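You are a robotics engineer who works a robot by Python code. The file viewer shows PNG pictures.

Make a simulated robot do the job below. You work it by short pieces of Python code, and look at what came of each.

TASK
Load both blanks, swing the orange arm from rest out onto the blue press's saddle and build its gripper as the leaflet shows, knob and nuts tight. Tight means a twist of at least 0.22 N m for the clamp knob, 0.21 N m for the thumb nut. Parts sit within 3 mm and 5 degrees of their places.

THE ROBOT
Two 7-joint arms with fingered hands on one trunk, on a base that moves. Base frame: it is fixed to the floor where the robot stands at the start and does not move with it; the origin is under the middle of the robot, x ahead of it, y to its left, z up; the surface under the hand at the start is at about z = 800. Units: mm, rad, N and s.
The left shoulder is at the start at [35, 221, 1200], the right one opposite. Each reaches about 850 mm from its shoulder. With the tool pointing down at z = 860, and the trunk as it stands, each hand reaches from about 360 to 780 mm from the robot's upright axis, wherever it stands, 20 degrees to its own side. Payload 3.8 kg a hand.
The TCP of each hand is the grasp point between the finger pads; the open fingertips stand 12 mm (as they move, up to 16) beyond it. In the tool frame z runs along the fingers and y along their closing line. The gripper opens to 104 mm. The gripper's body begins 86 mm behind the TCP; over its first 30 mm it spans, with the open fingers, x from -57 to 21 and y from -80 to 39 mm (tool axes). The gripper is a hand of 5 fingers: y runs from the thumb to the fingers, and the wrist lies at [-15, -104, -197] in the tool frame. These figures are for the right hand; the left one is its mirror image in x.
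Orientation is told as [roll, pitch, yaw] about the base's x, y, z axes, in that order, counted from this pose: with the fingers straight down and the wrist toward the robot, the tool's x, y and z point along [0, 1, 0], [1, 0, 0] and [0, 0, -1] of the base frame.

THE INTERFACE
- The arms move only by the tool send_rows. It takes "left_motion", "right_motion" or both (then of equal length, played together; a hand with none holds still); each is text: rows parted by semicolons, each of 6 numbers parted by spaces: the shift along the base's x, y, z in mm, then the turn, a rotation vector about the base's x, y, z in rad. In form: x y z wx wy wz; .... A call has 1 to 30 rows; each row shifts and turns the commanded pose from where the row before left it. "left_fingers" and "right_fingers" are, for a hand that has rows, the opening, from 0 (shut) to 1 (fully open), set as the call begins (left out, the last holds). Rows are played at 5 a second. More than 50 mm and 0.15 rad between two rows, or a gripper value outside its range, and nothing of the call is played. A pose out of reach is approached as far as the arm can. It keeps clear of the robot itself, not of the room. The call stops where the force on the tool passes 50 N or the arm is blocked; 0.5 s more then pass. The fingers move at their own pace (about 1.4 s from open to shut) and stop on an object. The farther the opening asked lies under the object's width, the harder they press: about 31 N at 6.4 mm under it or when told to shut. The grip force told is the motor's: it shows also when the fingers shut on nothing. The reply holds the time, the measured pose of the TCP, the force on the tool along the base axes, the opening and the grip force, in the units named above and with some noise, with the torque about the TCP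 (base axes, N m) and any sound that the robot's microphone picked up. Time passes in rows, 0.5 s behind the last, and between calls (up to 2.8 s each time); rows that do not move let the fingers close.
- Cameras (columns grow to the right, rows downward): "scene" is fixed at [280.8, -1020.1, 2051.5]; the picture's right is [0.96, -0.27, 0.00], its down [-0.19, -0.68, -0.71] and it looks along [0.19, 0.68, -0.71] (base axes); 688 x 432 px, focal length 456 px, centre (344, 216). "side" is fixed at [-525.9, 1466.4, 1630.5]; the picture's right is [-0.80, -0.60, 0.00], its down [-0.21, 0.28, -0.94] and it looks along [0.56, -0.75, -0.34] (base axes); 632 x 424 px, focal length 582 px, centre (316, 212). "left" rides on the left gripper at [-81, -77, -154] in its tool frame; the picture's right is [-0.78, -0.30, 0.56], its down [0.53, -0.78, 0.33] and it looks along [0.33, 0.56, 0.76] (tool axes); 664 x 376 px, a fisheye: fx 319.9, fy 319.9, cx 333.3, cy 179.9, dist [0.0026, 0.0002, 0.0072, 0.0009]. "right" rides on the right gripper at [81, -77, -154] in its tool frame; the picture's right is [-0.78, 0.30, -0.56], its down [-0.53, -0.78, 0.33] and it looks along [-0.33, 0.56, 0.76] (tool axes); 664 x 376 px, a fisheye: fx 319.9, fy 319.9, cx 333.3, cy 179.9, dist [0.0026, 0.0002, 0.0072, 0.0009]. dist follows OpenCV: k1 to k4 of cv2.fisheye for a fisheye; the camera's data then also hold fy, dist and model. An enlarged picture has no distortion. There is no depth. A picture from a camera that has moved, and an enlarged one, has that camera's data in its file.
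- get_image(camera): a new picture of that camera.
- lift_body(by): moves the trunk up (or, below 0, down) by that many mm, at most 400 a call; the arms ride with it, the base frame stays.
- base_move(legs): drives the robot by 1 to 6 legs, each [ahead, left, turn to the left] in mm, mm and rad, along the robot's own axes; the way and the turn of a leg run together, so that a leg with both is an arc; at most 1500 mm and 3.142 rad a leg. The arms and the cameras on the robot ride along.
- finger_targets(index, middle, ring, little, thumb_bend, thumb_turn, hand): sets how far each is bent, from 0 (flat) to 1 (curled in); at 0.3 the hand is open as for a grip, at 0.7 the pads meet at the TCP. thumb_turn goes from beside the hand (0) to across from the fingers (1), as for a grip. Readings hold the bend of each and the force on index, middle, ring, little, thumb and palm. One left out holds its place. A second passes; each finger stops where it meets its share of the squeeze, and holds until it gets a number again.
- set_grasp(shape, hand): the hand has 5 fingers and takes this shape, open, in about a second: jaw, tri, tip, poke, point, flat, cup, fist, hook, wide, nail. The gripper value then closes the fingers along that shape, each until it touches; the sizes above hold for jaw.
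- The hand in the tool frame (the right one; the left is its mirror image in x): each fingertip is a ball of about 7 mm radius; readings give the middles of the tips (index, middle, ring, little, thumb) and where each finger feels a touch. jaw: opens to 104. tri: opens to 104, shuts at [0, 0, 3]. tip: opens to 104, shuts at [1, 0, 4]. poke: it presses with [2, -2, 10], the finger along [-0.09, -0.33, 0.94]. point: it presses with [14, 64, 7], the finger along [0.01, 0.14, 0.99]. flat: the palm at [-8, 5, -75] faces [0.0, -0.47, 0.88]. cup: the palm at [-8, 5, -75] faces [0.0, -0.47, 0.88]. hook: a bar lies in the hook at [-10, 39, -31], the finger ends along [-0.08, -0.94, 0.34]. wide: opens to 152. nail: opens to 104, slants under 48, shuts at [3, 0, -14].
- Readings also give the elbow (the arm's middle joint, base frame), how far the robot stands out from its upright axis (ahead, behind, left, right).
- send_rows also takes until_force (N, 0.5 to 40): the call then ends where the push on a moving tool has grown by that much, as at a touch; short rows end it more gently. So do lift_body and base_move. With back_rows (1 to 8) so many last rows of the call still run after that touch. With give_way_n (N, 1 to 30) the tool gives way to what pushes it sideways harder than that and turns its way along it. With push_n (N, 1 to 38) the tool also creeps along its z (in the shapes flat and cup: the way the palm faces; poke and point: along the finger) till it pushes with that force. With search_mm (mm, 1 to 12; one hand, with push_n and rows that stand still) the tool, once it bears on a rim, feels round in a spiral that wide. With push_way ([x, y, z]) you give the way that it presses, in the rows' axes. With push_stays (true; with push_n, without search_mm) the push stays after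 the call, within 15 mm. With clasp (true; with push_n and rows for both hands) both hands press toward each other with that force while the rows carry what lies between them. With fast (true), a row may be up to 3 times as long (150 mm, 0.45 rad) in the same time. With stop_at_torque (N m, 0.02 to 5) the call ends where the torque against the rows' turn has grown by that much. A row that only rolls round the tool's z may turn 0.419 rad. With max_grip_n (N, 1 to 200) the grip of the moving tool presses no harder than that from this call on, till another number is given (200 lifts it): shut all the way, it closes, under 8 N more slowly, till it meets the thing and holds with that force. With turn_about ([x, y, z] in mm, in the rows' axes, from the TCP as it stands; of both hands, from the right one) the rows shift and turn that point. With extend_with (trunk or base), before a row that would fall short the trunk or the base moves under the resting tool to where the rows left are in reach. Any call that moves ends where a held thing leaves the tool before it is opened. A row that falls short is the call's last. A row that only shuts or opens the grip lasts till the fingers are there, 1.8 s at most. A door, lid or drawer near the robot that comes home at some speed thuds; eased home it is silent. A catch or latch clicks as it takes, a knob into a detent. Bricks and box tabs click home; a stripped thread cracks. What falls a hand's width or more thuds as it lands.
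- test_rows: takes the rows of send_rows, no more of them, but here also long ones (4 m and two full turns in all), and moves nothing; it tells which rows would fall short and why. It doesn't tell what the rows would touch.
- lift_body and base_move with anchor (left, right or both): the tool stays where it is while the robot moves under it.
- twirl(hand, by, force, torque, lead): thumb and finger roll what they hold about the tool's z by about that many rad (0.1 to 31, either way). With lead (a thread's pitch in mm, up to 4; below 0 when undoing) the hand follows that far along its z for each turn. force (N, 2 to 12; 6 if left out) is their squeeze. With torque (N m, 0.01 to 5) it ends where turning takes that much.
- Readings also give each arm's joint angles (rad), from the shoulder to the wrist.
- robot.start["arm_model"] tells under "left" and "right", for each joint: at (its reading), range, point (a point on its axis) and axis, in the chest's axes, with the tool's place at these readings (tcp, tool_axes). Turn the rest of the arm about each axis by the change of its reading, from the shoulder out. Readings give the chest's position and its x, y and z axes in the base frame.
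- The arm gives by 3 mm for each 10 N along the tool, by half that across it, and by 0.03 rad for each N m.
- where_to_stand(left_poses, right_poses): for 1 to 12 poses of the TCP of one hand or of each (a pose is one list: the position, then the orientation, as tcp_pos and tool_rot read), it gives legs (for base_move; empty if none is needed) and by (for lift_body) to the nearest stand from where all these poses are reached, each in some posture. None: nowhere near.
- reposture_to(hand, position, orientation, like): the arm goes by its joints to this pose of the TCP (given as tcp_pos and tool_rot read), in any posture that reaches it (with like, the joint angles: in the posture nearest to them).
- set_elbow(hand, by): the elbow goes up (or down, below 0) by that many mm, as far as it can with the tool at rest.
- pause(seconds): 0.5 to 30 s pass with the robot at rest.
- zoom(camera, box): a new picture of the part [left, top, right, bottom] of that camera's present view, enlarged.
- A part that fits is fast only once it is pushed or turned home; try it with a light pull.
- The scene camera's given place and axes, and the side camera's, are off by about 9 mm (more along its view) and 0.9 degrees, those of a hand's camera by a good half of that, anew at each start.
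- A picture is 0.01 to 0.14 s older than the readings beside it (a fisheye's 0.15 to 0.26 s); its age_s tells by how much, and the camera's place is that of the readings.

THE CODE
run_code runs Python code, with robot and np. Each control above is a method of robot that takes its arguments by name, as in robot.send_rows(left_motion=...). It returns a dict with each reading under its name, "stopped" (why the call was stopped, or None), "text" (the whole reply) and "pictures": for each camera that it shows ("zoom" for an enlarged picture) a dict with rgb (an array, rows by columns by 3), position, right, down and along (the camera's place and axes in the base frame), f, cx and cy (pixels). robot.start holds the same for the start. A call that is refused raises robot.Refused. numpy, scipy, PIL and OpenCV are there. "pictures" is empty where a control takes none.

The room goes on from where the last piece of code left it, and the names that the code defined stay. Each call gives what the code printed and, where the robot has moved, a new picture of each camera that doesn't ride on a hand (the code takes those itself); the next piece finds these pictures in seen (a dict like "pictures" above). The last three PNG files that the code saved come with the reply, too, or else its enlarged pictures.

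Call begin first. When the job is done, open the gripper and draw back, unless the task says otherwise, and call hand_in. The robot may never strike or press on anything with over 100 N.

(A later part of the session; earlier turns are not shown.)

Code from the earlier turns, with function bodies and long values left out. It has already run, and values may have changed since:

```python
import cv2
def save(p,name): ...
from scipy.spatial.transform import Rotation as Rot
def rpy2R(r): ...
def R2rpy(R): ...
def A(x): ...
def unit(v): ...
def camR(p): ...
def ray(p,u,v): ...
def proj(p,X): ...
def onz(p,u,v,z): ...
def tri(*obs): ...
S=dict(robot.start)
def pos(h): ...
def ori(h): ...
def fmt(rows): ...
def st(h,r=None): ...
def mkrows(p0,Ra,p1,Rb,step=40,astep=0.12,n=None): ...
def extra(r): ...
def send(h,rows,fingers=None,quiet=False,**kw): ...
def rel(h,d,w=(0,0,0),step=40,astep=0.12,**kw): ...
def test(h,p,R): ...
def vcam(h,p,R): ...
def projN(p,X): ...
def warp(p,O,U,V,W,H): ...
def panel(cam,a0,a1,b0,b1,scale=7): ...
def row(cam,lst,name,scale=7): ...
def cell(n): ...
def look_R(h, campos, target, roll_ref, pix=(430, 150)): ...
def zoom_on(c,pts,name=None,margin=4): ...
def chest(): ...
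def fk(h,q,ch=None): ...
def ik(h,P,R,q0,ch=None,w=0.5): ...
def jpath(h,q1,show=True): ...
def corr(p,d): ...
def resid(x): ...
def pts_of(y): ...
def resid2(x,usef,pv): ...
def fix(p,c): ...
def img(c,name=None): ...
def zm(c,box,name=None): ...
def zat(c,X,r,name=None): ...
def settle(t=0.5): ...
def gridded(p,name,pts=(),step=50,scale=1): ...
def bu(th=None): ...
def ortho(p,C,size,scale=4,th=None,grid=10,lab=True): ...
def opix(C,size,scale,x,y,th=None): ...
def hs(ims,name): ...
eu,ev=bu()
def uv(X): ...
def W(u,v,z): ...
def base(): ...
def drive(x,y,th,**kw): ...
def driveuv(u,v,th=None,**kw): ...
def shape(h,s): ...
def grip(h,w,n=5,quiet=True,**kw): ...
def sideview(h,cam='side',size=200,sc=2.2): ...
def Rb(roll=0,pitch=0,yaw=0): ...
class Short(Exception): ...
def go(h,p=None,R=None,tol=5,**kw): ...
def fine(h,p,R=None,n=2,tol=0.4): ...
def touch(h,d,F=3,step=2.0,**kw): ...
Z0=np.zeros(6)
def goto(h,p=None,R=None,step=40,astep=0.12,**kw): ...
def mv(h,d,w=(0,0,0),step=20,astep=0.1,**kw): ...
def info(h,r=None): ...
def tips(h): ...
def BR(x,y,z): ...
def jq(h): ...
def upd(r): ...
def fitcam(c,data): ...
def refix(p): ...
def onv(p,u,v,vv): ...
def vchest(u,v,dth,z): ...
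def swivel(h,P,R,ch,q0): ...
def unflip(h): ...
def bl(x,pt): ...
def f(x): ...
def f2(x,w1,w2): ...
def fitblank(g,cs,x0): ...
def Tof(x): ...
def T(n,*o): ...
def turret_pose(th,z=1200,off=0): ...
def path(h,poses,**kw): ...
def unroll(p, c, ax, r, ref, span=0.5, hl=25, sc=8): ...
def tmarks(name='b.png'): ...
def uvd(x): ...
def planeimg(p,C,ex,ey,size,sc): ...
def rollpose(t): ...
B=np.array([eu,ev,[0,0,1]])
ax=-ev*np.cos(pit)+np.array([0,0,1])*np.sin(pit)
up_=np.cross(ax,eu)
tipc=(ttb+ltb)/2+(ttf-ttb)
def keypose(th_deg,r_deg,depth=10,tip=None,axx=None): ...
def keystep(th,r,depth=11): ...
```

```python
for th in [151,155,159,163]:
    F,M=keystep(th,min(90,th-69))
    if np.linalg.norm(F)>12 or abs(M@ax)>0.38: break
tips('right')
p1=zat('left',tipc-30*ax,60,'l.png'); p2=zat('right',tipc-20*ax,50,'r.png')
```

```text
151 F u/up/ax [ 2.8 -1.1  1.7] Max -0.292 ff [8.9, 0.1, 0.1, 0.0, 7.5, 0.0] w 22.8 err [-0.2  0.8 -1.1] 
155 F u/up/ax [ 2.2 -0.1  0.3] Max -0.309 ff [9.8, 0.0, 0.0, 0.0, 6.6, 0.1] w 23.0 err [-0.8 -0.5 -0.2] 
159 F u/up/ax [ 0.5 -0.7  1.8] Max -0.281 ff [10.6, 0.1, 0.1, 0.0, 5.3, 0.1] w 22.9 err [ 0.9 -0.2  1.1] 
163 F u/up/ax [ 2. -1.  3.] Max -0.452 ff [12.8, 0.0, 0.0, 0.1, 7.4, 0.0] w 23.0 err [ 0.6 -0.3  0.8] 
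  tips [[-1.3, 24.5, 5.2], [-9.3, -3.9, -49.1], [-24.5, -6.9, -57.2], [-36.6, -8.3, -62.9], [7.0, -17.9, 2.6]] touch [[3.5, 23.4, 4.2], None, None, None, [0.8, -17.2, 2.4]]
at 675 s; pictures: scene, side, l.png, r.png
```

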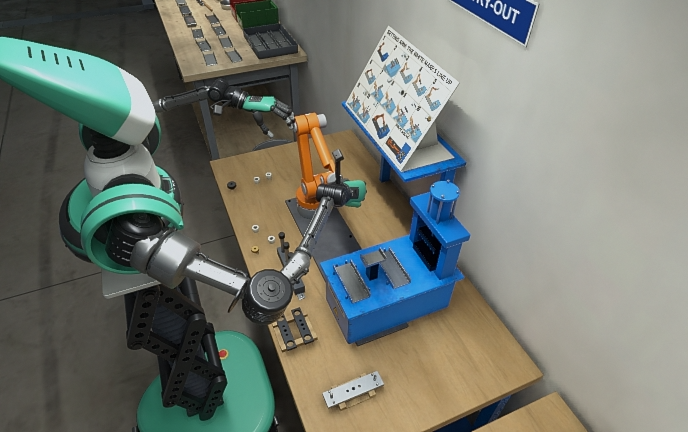

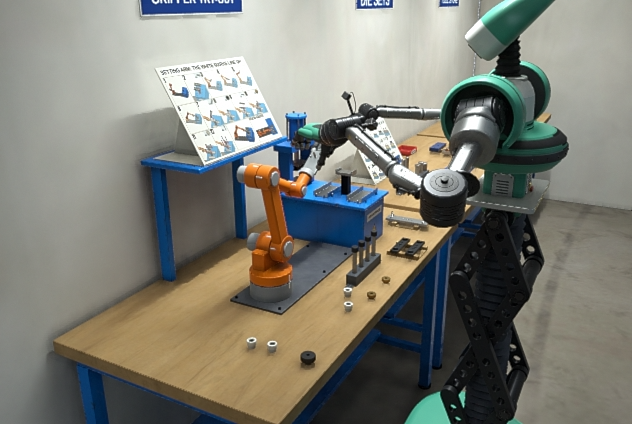

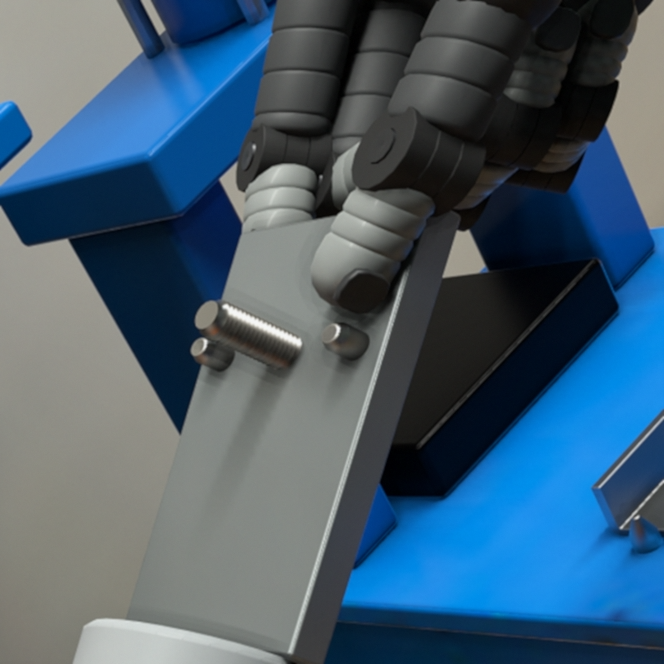

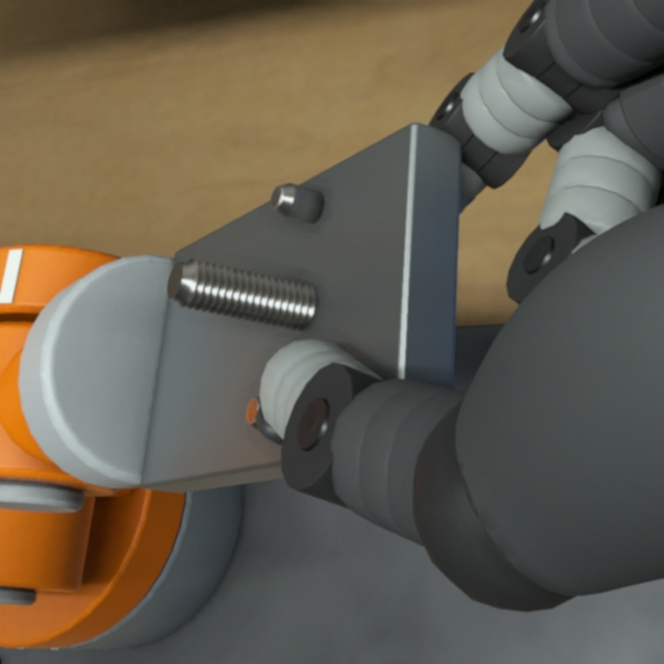

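```python
df=T('df',(p1,198,347),(p2,281,198)); dn=T('dn',(p1,328,333),(p2,252,411)); stt=T('stud',(p1,206,315),(p2,177,282))
ft=T('ft',(p1,241,231),(p2,413,126)); nr=T('nr',(p1,292,652),(p2,140,487)); fr=T('fr',(p1,129,615),(p2,173,253))
for w_ in (df-dn,fr-nr):
    print(np.linalg.norm(w_),'roll',90+np.degrees(np.arctan2(w_@up_,w_@eu)))
print('pitch',np.degrees(np.arcsin(unit(ft-fr)[2])))
```

```text
df [  16.8  232.6 1170.4] [0.4, 0.4]
dn [ -19.3  233.  1171. ] [0.2, 0.2]
stud [  -1.4  241.6 1184.1] [0.3, 0.3]
ft [  22.7  203.9 1180.5] [0.3, 0.3]
nr [ -26.6  282.1 1129.5] [0.1, 0.1]
fr [  20.9  279.7 1133.1] [0.4, 0.4]
36.099150955218846 roll 88.76741533042811
47.62584265632704 roll 92.00390776421966
pitch 31.98423543182469
at 675 s; pictures: none, as the robot has not moved
```

```python
for th in [150,138,130]:
    F,M=keystep(th,90)
tips('right')
mv('right',ax*40,step=8)
settle(0.5)
p1=zat('left',W(-2,290,1120),110,'l.png'); p2=img('right','r.png')
```

```text
150 F u/up/ax [ 0.4  0.8 -0.5] Max -0.052 ff [0.8, 0.0, 0.1, 0.1, 1.5, 0.0] w 27.2 err [-1.8  1.6  0.1] 
138 F u/up/ax [ 0.1  0.3 -0.4] Max 0.002 ff [0.0, 0.0, 0.0, 0.0, 0.2, 0.0] w 27.3 err [-0.7  0.4 -0.1] stopped in row 7 (right hand): the held thing left the tool; the commanded pose is now the measured one
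130 F u/up/ax [-0.5  0.2 -0.5] Max 0.011 ff [0.2, 0.1, 0.0, 0.0, 0.0, 0.1] w 27.1 err [ 1.  -0.3 -0.3] 
  tips [[-0.2, 21.4, 3.5], [-8.9, -5.1, -46.7], [-24.6, -7.4, -56.1], [-36.4, -8.3, -61.1], [-0.5, -21.8, 3.4]] touch None
right uv [  -0.8  176.4 1190.3] rpy [ 0.763  0.697 -0.441] F [-0.3  -0.19 -0.28] M [ 0.   -0.01 -0.01] w 27.1 g 0.1 ff [0.0, 0.0, 0.0, 0.1, 0.0, 0.1]
at 683 s; pictures: scene, side, l.png, r.png
```

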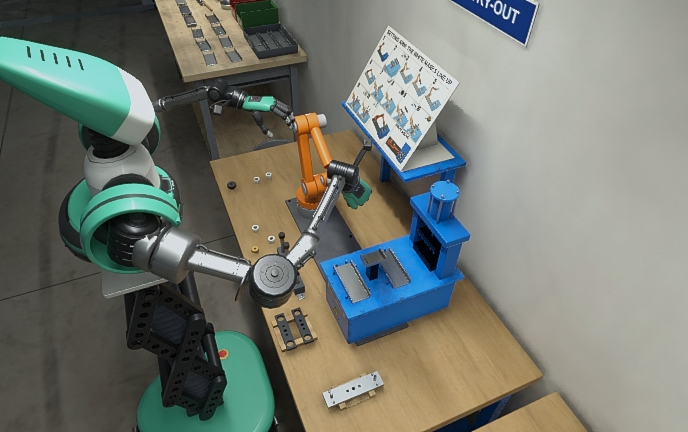

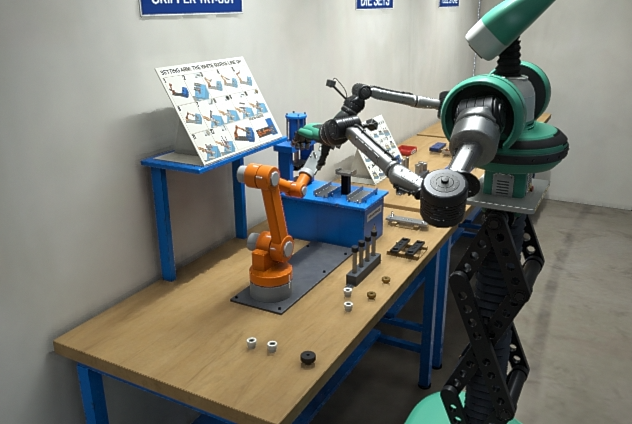

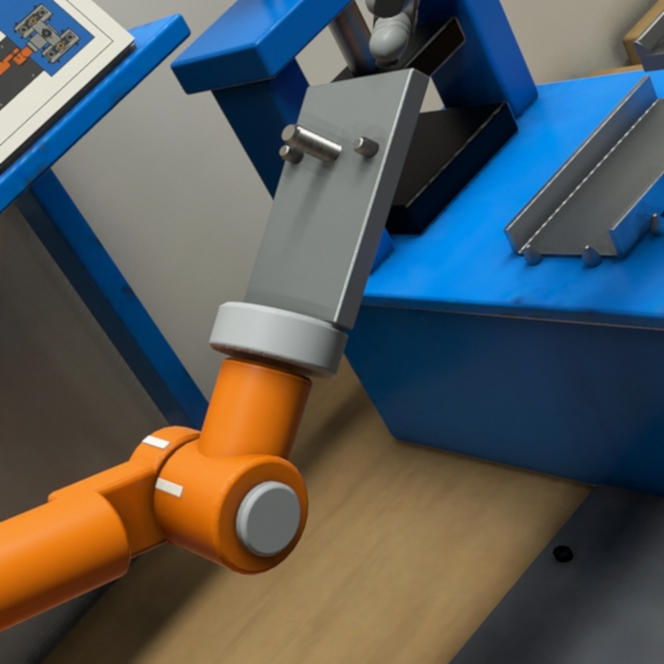

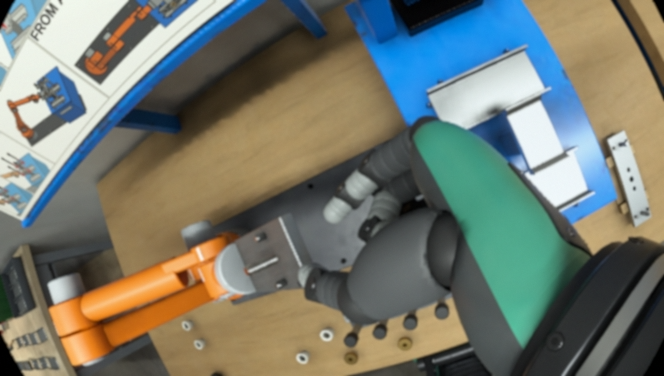

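```python
Rk=Rb(0.3,0,0)
print(B@Rk)
go('right',W(-2,185,1235),Rk,step=15)
shape('right','poke'); tips('right')
WC=W(-2,342,1087)
def platept(pit_deg,rad,h):
    p=np.radians(pit_deg); a_=-ev*np.cos(p)+np.array([0,0,1])*np.sin(p); return WC+a_*rad+np.cross(a_,eu)*h
ball=A(S['right_fingertips'][0]); print(ball)
go('right',platept(33,153,7+8)-Rk@ball,Rk,step=10)
p1=zat('left',W(-2,270,1130),110,'l.png'); p2=img('right','r.png')
```

```text
[[-0.     1.     0.   ]
 [ 0.955 -0.     0.296]
 [ 0.296  0.    -0.955]]
right uv [  -2.2  183.3 1235.2] err [-0.  -1.7  0.2] rpy [0.305 0.    0.135] F [-0.5  0.5  0.7] w 27.1  
  tips [[0.9, 6.8, 4.7], [-8.7, -4.1, -45.6], [-24.7, -7.1, -48.9], [-38.7, -8.6, -56.6], [11.2, -0.3, -37.4]] touch None
[0.9 6.8 4.7]
right uv [  -7.8  220.5 1187. ] err [ 0.9  1.1 -0.1] rpy [0.304 0.002 0.142] F [ 0.3 -0.6  0. ] w 0.0
at 689 s; pictures: scene, side, l.png, r.png
```

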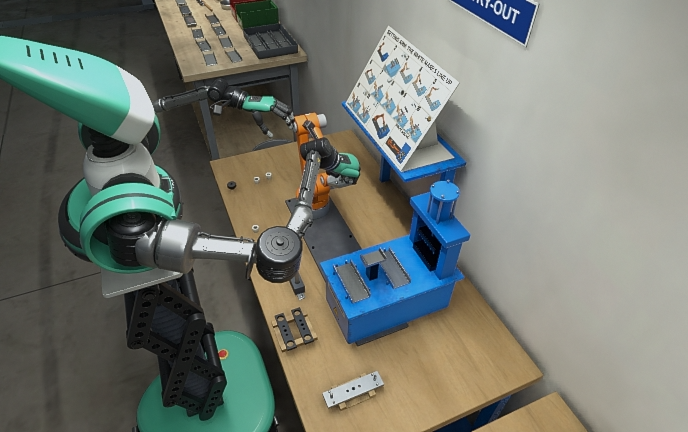

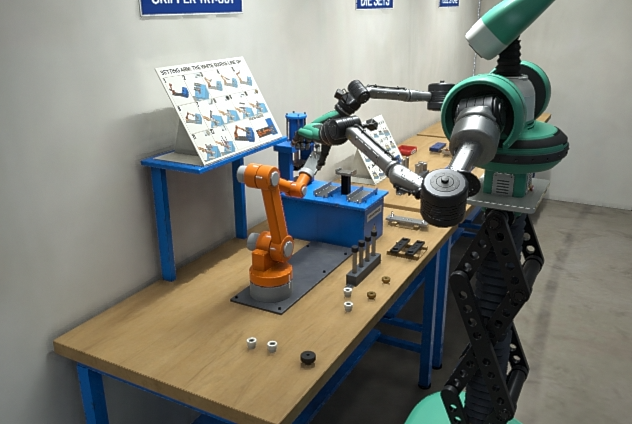

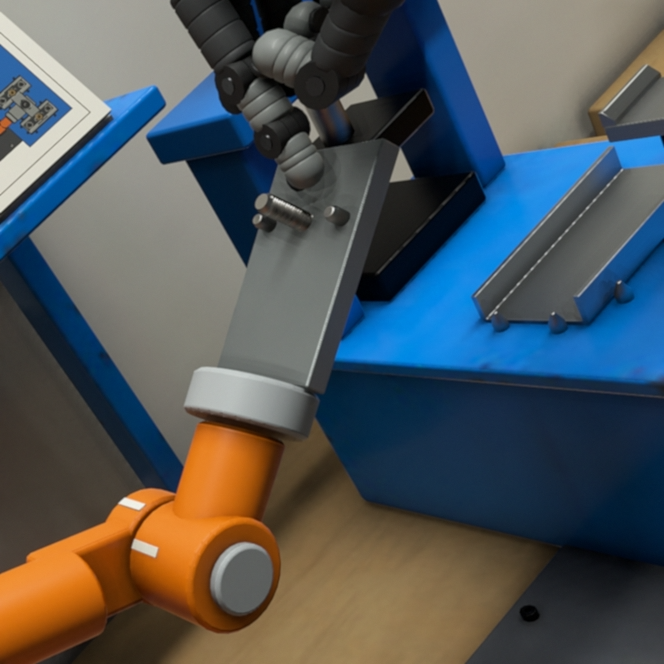

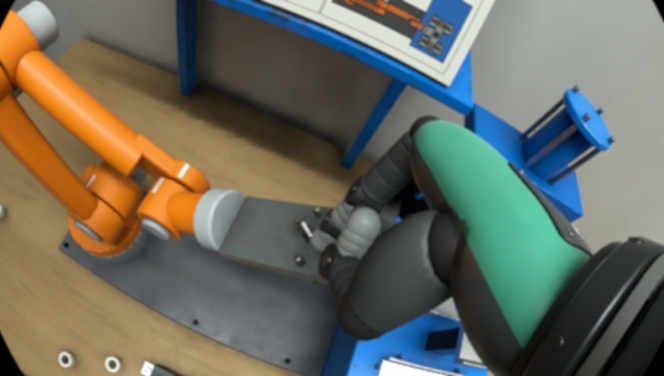

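```python
tips('right'); ball=A(S['right_fingertips'][0])
def pitchto(a0,a1,F=7):
    n=max(2,int(abs(a1-a0)/1.5))
    return path('right',[(platept(x,154,7)-Rk@ball,Rk) for x in np.linspace(a0,a1,n+1)[1:]],until_force=F)
pitchto(35,20); settle(0.5); info('right'); tips('right')
pitchto(20,3); settle(0.5); info('right'); tips('right')
p1=zat('left',WC,45,'l.png'); p2=zat('right',WC,45,'r.png')
```

```text
tips [[4.0, 0.1, 2.6], [-8.3, -3.5, -47.1], [-25.1, -7.3, -55.4], [-36.5, -9.1, -60.4], [6.1, -2.8, -40.8]] touch None
right uv [  -4.3  195.7 1150.9] rpy [ 0.297 -0.007  0.149] F [-1.9  0.9  5.2] M [ 0.01 -0.06  0.03] w 0.0 g 0.2 ff [5.2, 0.1, 0.1, 0.1, 0.1, 0.0] 
right uv [  -2.   195.1 1150. ] rpy [ 0.297 -0.007  0.147] F [-0.1  1.6  3.1] M [ 0.03 -0.03 -0.01] w 0.0 g 0.0 ff [3.7, 0.0, 0.0, 0.0, 0.0, 0.0] 
  tips [[1.5, 2.2, 4.6], [-8.3, -3.5, -47.1], [-25.1, -7.3, -55.4], [-36.5, -9.1, -60.4], [6.1, -2.8, -40.8]] touch [[-5.1, 4.8, 10.2], None, None, None, None]
right uv [  -3.3  184.4 1105.2] rpy [ 0.303 -0.002  0.138] F [-1.1  2.8  4.2] M [0.04 0.   0.03] w 0.0 g 0.1 ff [5.0, 0.0, 0.0, 0.0, 0.0, 0.0] 
right uv [  -3.   184.1 1105. ] rpy [ 0.303 -0.002  0.138] F [-2.3  0.9  4.5] M [0.04 0.02 0.03] w 0.0 g 0.1 ff [4.8, 0.1, 0.0, 0.0, 0.0, 0.0] 
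  tips [[1.6, 0.2, 3.0], [-8.3, -3.5, -47.1], [-25.1, -7.3, -55.4], [-36.5, -9.1, -60.4], [6.1, -2.8, -40.8]] touch [[-2.4, 1.8, 10.6], None, None, None, None]
at 696 s; pictures: scene, side, l.png, r.png
```

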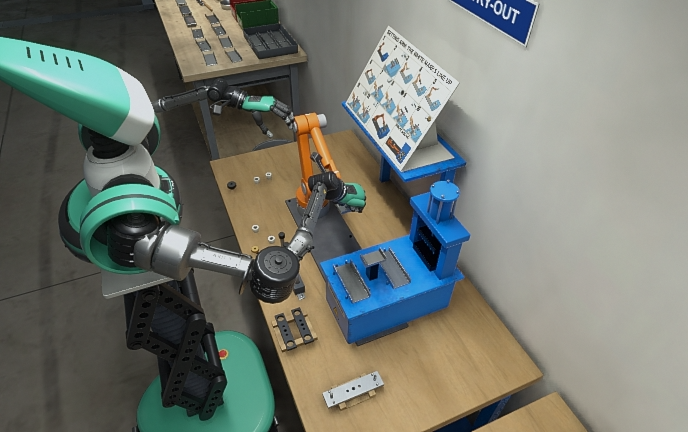

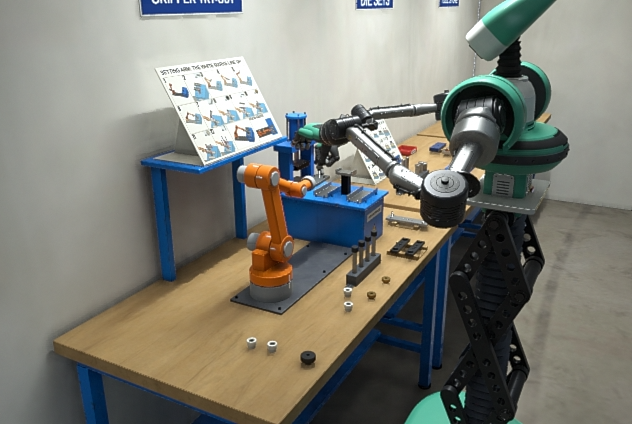

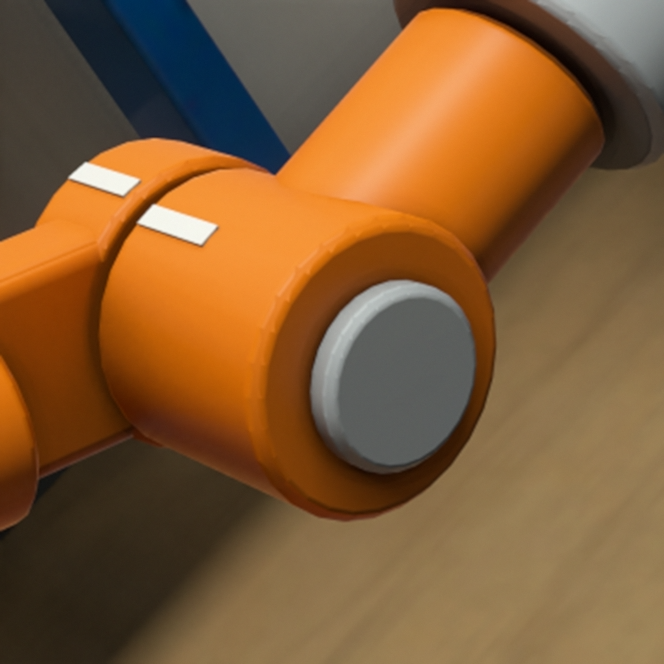

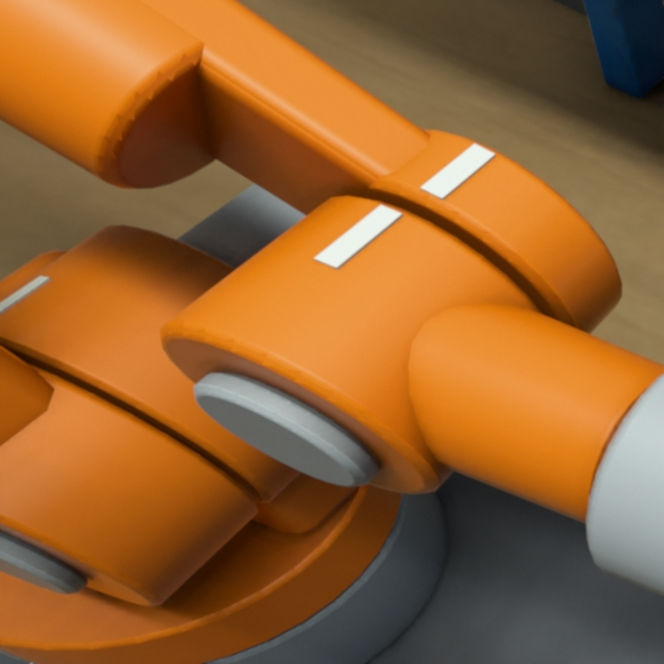

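```python
def whiteblobs(p,amin=150,thr=None):
    im=p['rgb'].astype(float); mn=im.min(2); mx=im.max(2)
    m=((mn>(thr or 190))&(mx-mn<40)).astype(np.uint8)
    n,lab,stt_,cen=cv2.connectedComponentsWithStats(m)
    return [(cen[i].round(1),stt_[i,4]) for i in range(1,n) if stt_[i,4]>amin]
import cv2
print(whiteblobs(p1),whiteblobs(p2))
m1=T('m1',(p1,104.2,178.5),(p2,458.2,170.5)); m2=T('m2',(p1,177.7,224.5),(p2,358.2,236))
print(np.degrees((m1-m2)@ev/25))
pitchto(3,-3); settle(0.5); info('right')
p1=zat('left',WC,45,'l.png'); p2=zat('right',WC,45,'r.png'); print(whiteblobs(p1),whiteblobs(p2))
```

```text
[(array([103.6, 178.6]), np.int32(1072)), (array([176.9, 224.2]), np.int32(1458))] [(array([457.5, 170.7]), np.int32(1444)), (array([357.7, 236.1]), np.int32(1711)), (array([646.3, 432.2]), np.int32(2096))]
m1 [  27.3  343.9 1111.4] [0.5, 0.5]
m2 [   6.7  347.  1110.4] [0.5, 0.5]
-7.126085630016246
right uv [  -1.6  181.8 1085. ] rpy [0.294 0.003 0.136] F [ 0.5 -0.2  3.7] M [ 0.02  0.03 -0.03] w 0.0 g 0.1 ff [4.7, 0.1, 0.0, 0.0, 0.0, 0.0] 
right uv [  -2.   182.2 1084.7] rpy [0.295 0.003 0.138] F [ 2.1 -0.1  2.9] M [-0.04  0.07  0.  ] w 0.0 g 0.0 ff [4.4, 0.0, 0.0, 0.0, 0.0, 0.1] 
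[(array([566.7,   6.9]), np.int32(695)), (array([106.2, 190.5]), np.int32(1068)), (array([189.3, 226. ]), np.int32(1371))] [(array([460.2, 193.1]), np.int32(1305)), (array([374.1, 255.4]), np.int32(1700)), (array([270.5, 407.1]), np.int32(719)), (array([642.6, 481. ]), np.int32(4029))]
at 698 s; pictures: scene, side, l.png, r.png
```

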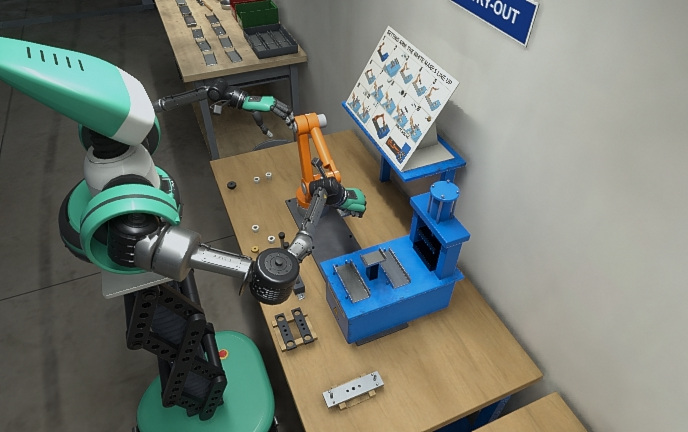

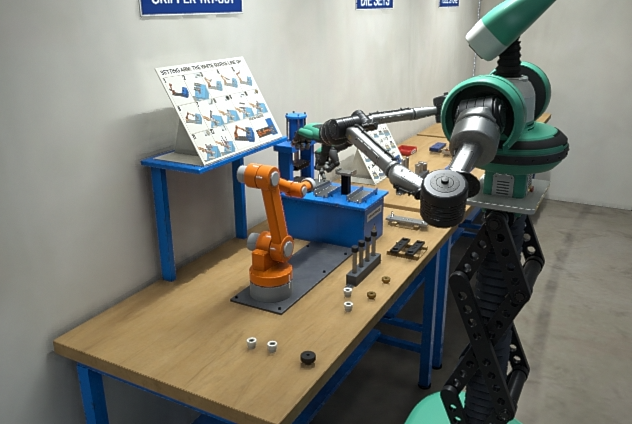

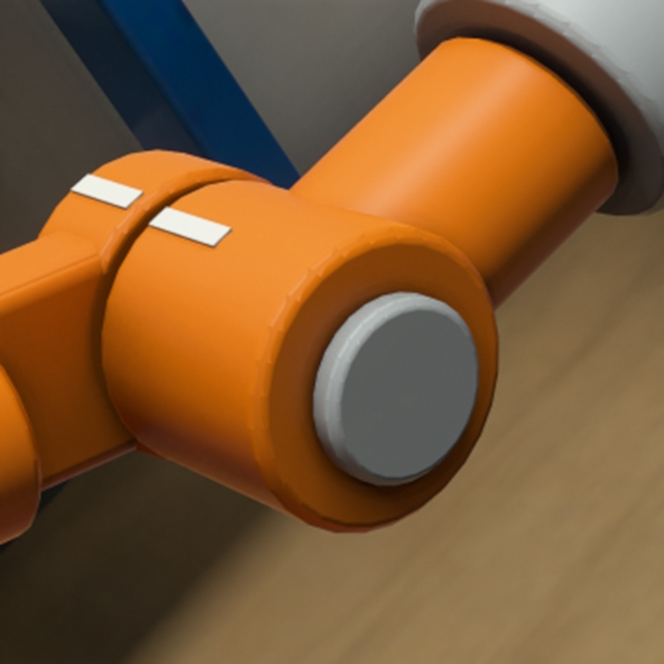

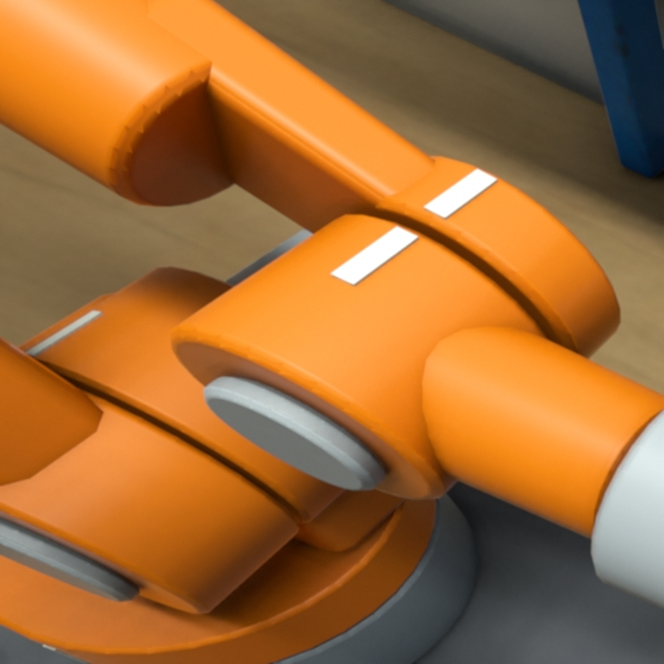

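```python
def wmarks(p1,p2,g1,g2):
    b1=whiteblobs(p1); b2=whiteblobs(p2)
    near=lambda bl,q: min(bl,key=lambda x:np.linalg.norm(x[0]-A(q)))[0]
    m1=T('m1',(p1,*near(b1,g1[0])),(p2,*near(b2,g2[0]))); m2=T('m2',(p1,*near(b1,g1[1])),(p2,*near(b2,g2[1])))
    print('dv',(m1-m2)@ev,'deg',np.degrees((m1-m2)@ev/24.5)); return m1,m2
wmarks(p1,p2,[(106,190),(189,226)],[(460,193),(374,255)]); info('left')
```

```text
m1 [  27.3  345.  1110.3] [0.2, 0.2]
m2 [   6.6  345.8 1109.4] [0.1, 0.1]
dv -0.8761035958884787 deg -2.048858712679382
left uv [-119.4  464.1 1235.5] rpy [-0.037 -0.541 -0.375] F [-0.7 -0.4  0.7] M [ 0.01 -0.02  0.01] w 66.6 g 0.1 ff [0.0, 0.0, 0.0, 0.0, 0.0, 0.1]
at 698 s; pictures: none, as the robot has not moved
```

```python
pitchto(-3,-5.5,F=4); settle(0.5); info('right')
p1=zat('left',WC,45,'l.png'); p2=zat('right',WC,45,'r.png')
wmarks(p1,p2,[(106,190),(189,226)],[(460,193),(374,255)])
```

```text
right uv [   0.2  183.5 1080.7] rpy [0.295 0.005 0.138] F [ 1.2 -1.6  4.9] M [0.   0.01 0.02] w 0.0 g 0.1 ff [4.8, 0.0, 0.0, 0.1, 0.0, 0.0] 
right uv [   0.1  183.6 1080.6] rpy [0.295 0.005 0.138] F [ 1.3 -1.9  5.3] M [ 0.   -0.01  0.  ] w 0.0 g 0.0 ff [4.8, 0.1, 0.0, 0.1, 0.0, 0.1] 
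m1 [  27.3  344.9 1110.2] [0.1, 0.1]
m2 [   6.5  345.2 1109.3] [0.0, 0.0]
dv -0.31052364561655793 deg -0.7261916054222373
at 699 s; pictures: scene, side, l.png, r.png
```

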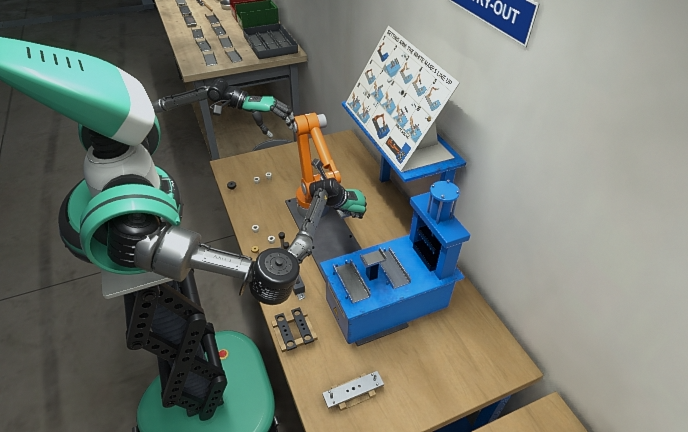

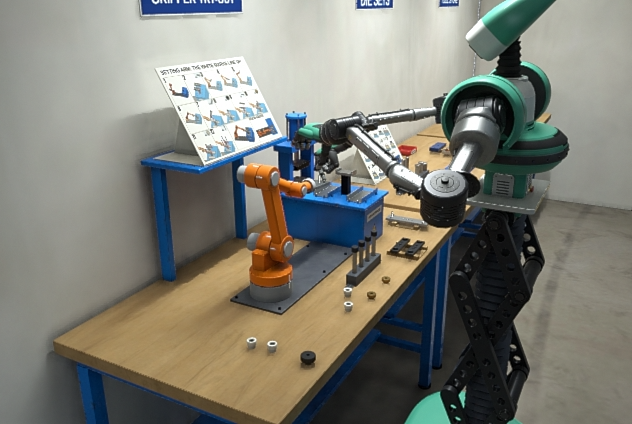

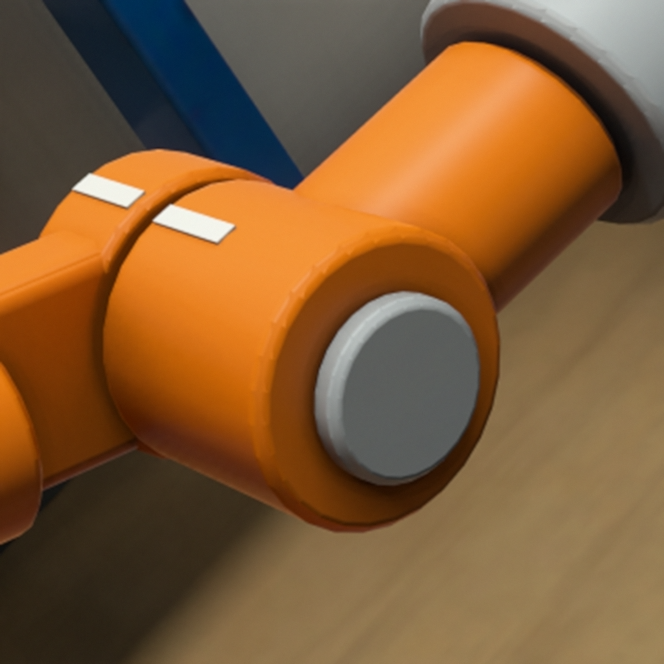

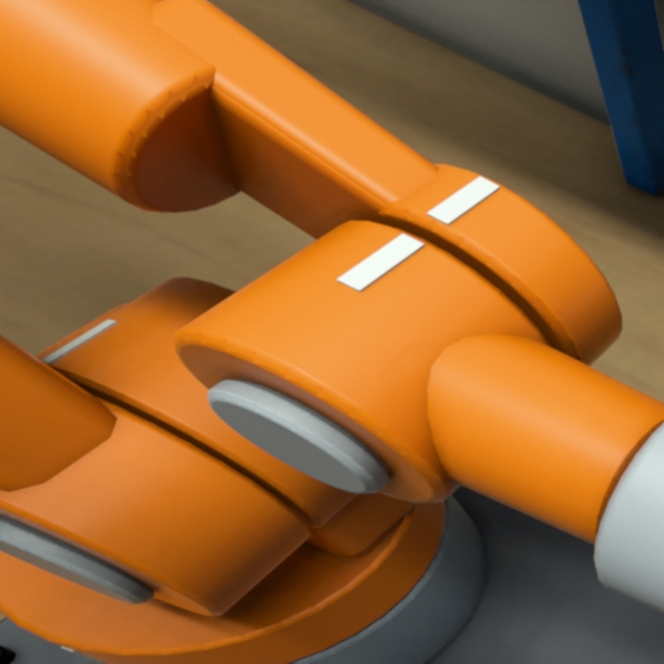

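```python
touch('right',[0,0,-3.5],F=4,step=0.7); settle(0.5); info('right')
p1=zat('left',WC,45,'l.png'); p2=zat('right',WC,45,'r.png')
wmarks(p1,p2,[(106,190),(189,226)],[(460,200),(380,262)])
```

```text
right touch uv [  -1.   182.3 1079.1] F [ 1.8 -1.5  6. ] M [0.01 0.09 0.  ] ff [6.6, 0.1, 0.0, 0.1, 0.0, 0.1] None 
right uv [  -1.   182.3 1079. ] rpy [ 0.304 -0.003  0.137] F [ 1.5 -0.1  5.9] M [0.02 0.06 0.02] w 0.0 g 0.1 ff [6.1, 0.0, 0.0, 0.0, 0.0, 0.0] 
m1 [  28.2  344.5 1109.5] [0.2, 0.2]
m2 [   7.4  344.6 1108.6] [0.1, 0.1]
dv -0.11217620832786132 deg -0.2623356448557849
at 701 s; pictures: scene, side, l.png, r.png
```

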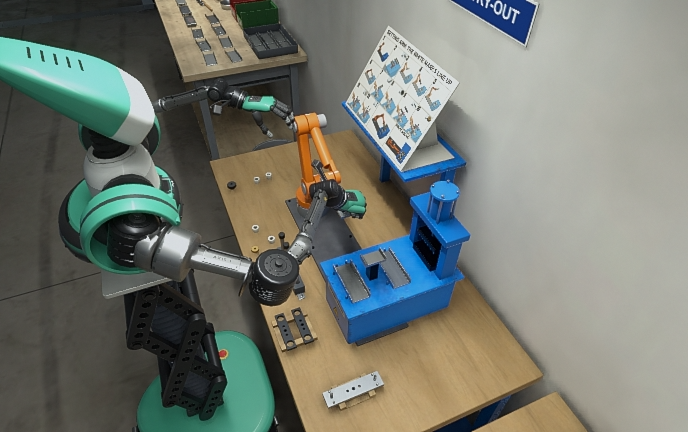

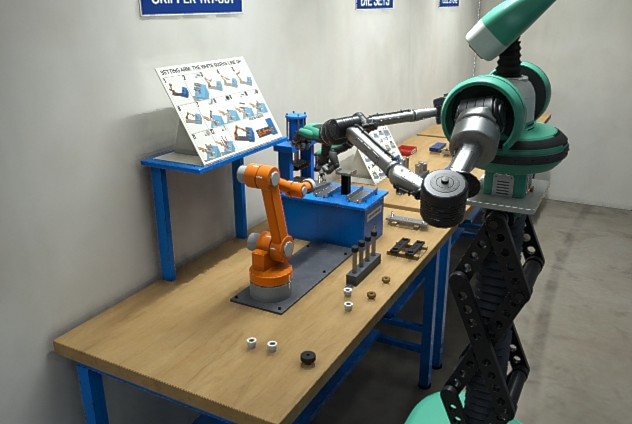

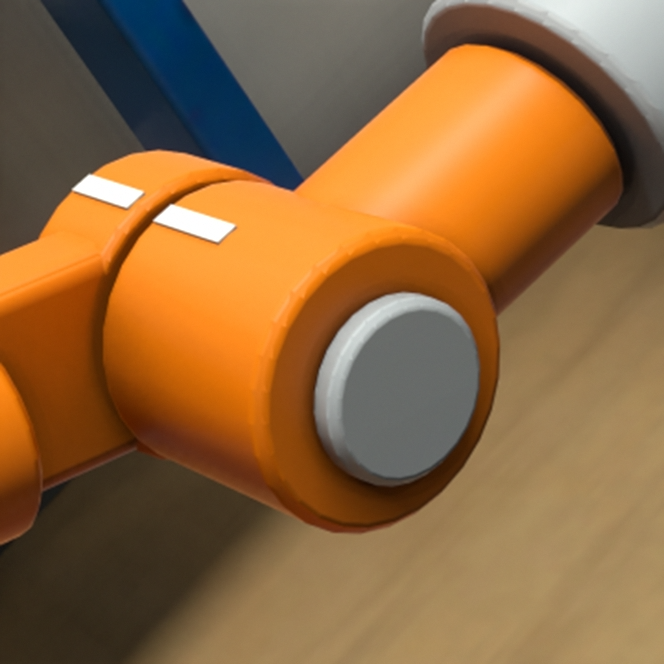

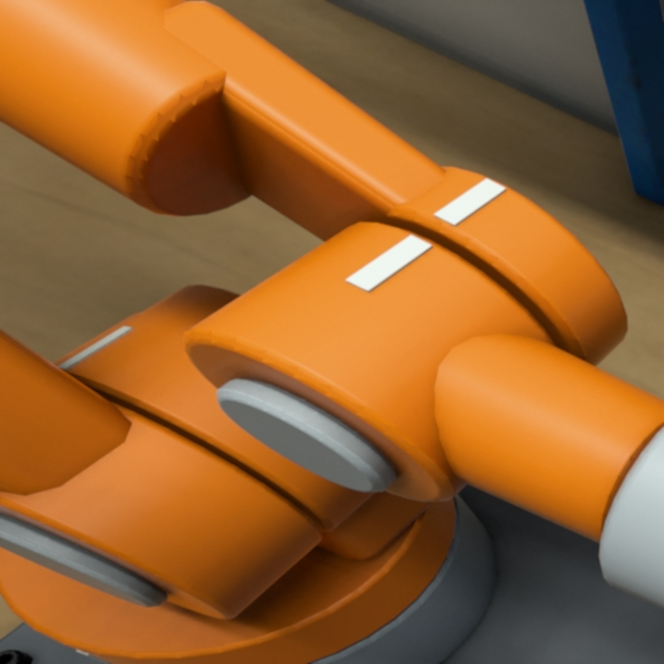

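```python
touch('right',[0,0,-2.5],F=3,step=0.7); settle(0.5); info('right')
mv('right',[0,0,45],step=12); settle(0.5)
p1=zat('left',WC,45,'l.png'); p2=zat('right',WC,45,'r.png'); print(whiteblobs(p1),whiteblobs(p2))
```

```text
right touch uv [  -1.7  182.2 1081.2] F [-0.3 -0.7  4. ] M [ 0.02 -0.01  0.02] ff [3.7, 0.0, 0.0, 0.0, 0.0, 0.0] stopped in row 4 (right hand): the force on the tool changed by as much as was asked; the commanded pose now lies on the row's line, as far along as the tool got stopped in row 4 (right hand): the force on the tool changed by as much as was asked; the commanded pose now lies on the row's line, as far along as the tool got
right uv [  -1.4  182.4 1080.8] rpy [ 0.304 -0.001  0.137] F [-0.8 -1.2  4.3] M [0.01 0.02 0.01] w 0.0 g 0.1 ff [3.7, 0.1, 0.0, 0.1, 0.1, 0.1] 
right uv [  -2.3  183.5 1123.9] rpy [0.302 0.003 0.139] F [0.01 0.22 0.08] M [ 0.04  0.01 -0.02] w 0.0 g 0.2 ff [0.1, 0.0, 0.0, 0.0, 0.1, 0.1] 
[(array([562.6,   6.1]), np.int32(382)), (array([108.5, 189.7]), np.int32(1060)), (array([195.3, 222. ]), np.int32(1326))] [(array([452.4, 150.8]), np.int32(1599)), (array([369. , 231.3]), np.int32(2046)), (array([655.1, 466.7]), np.int32(806))]
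at 705 s; pictures: scene, side, l.png, r.png
```

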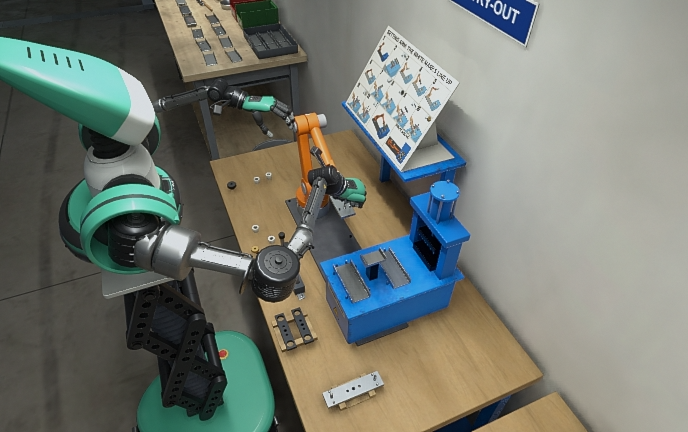

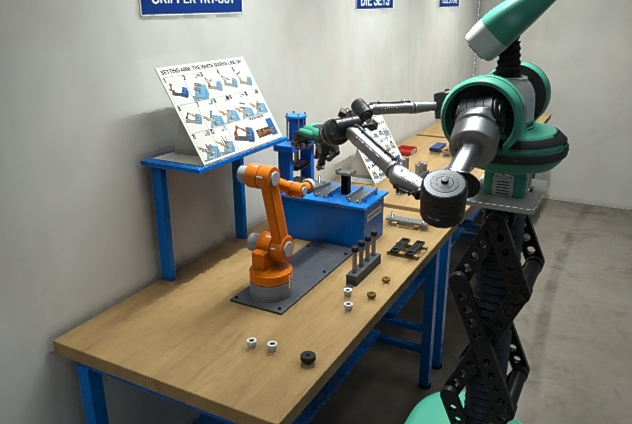

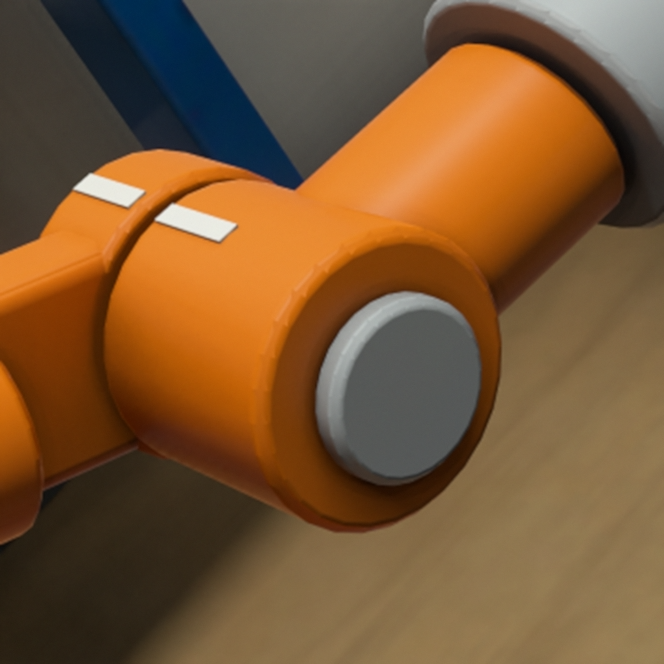

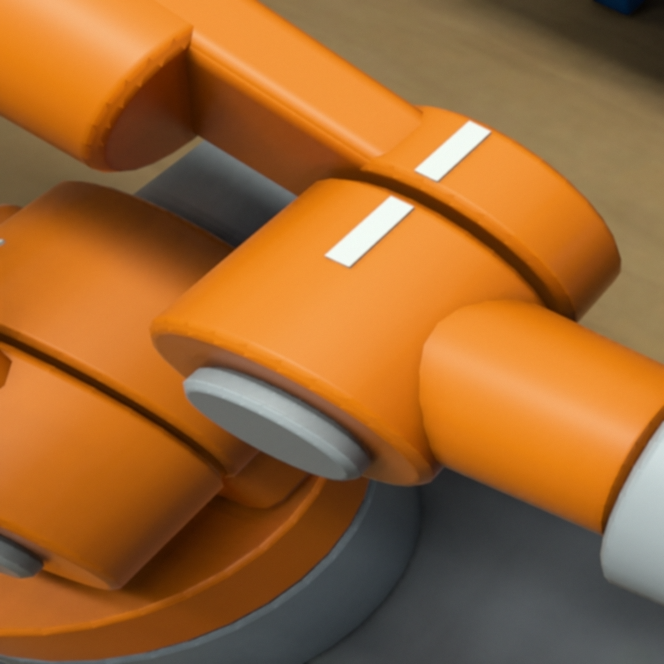

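```python
go('right',W(-130,170,1200),Rb(0.3,-0.3,0.2),step=20)
Rl=Rb(0,-1.25,0)
print(test('left',W(-130,400,1130),Rl))
go('left',W(-140,420,1170),Rl,step=20); jq('left'); jq('right')
settle(0.5)
p1=img('left','l.png'); p2=img('right','r.png')
```

```text
right uv [-130.7  170.1 1199.9] err [-0.7  0.  -0.1] rpy [ 0.296 -0.295  0.339] F [ 0.   0.2 -0.8] w 0.0  
every row is in reach
left fingertips at the last pose, as now bent (base frame): [[438.0, 159.0, 1167.0], [435.0, 176.0, 1167.0], [429.0, 191.0, 1168.0], [417.0, 206.0, 1175.0], [411.0, 161.0, 1091.0]]
left uv [-138.8  420.6 1169.8] err [ 1.1  0.7 -0.2] rpy [-0.002 -1.25   0.142] F [ 0.9  0.5 -0.1] w 66.6  
   left q [-0.541, 0.016, -0.012, 2.288, 0.134, 0.152, -0.131] elbow uv [-685.  442. 1104.] chest [-602.  217. 1371.]
   right q [1.253, 1.007, -1.33, 2.316, 0.649, -1.014, 1.337] elbow uv [-388. -238. 1322.] chest [-602.  217. 1371.]
at 710 s; pictures: scene, side, l.png, r.png
```

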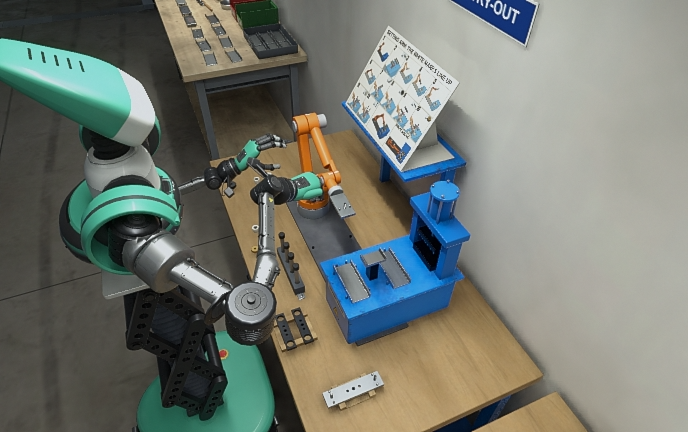

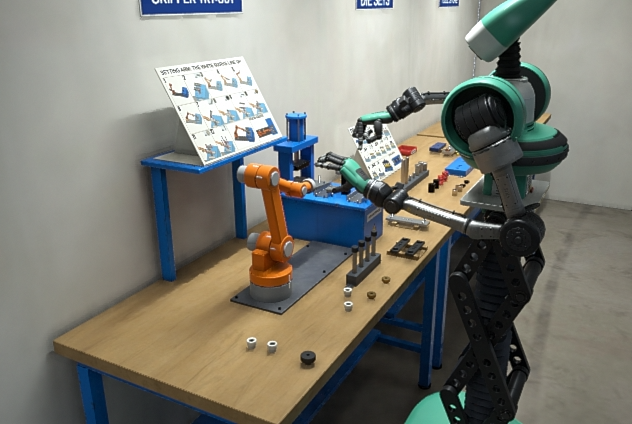

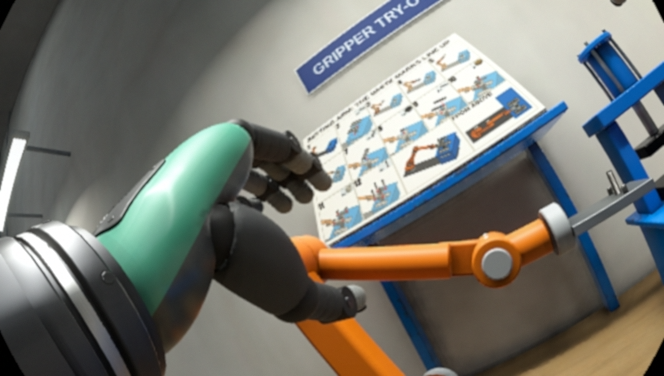

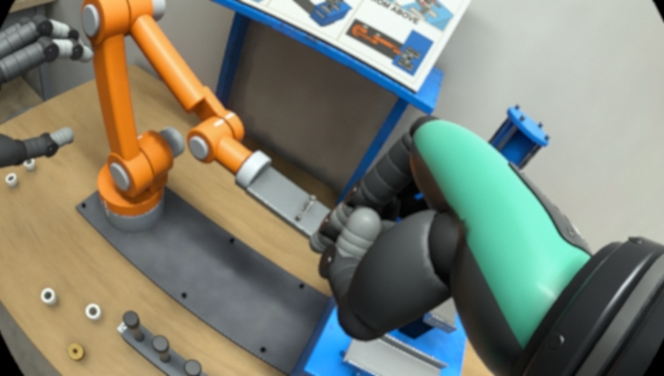

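```python
Xf=W(10,420,1125)
p1=zat('left',Xf,130,'l.png'); p2=zat('right',Xf,130,'r.png')
```

```text
at 710 s; pictures: l.png, r.png
```

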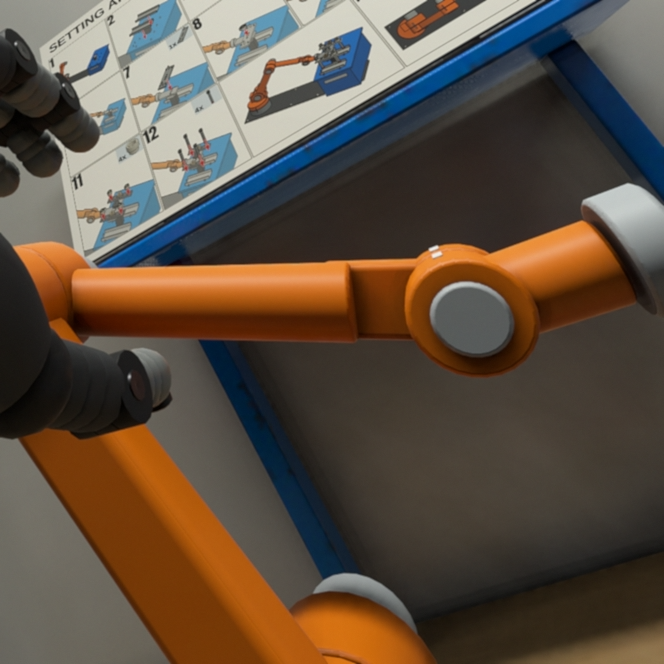

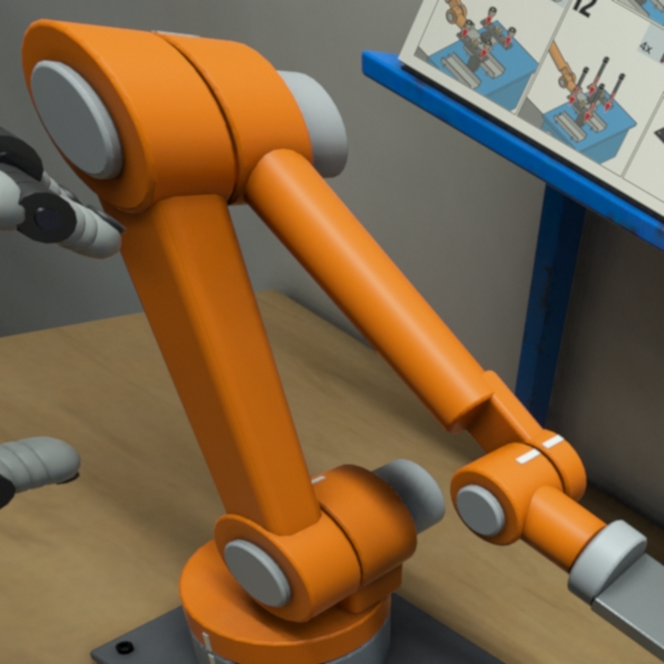

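```python
def plane_of(p,a1,a2):
    o,d1=ray(p,*a1); _,d2=ray(p,*a2); n=unit(np.cross(d1,d2)); return n,n@o
def line2(pl1,pl2,X0):
    d=unit(np.cross(pl1[0],pl2[0])); X=np.linalg.solve(np.array([pl1[0],pl2[0],d]),[pl1[1],pl2[1],d@X0]); return X,d
X,d=line2(plane_of(p1,(100,302),(345,301)),plane_of(p2,(280,184),(468,404)),Xf)
print(uv(X),B@d,np.degrees(np.arcsin(d[2])))
T('tube end',(p1,354,301),(p2,471,408)); T('wcap',(p1,472,320),(p2,479,511))
dist=np.linalg.norm(X-p1['position']); print('dia',76*dist/p1['f'])
o,dd=ray(p2,68,121); print('elbow cap at u=-57',uv(o+dd*((W(-57,0,0)-o)@eu)/(dd@eu)))
```

```text
[  15.959  420.791 1123.282] [0.002 0.905 0.425] 25.147983028431202
tube end [  14.7  387.9 1108.5] [1.8, 1.8]
wcap [ -25.4  346.1 1087.3] [0.1, 0.1]
dia 40.273258338008006
elbow cap at u=-57 [ -57.     531.878 1186.626]
at 710 s; pictures: none, as the robot has not moved
```

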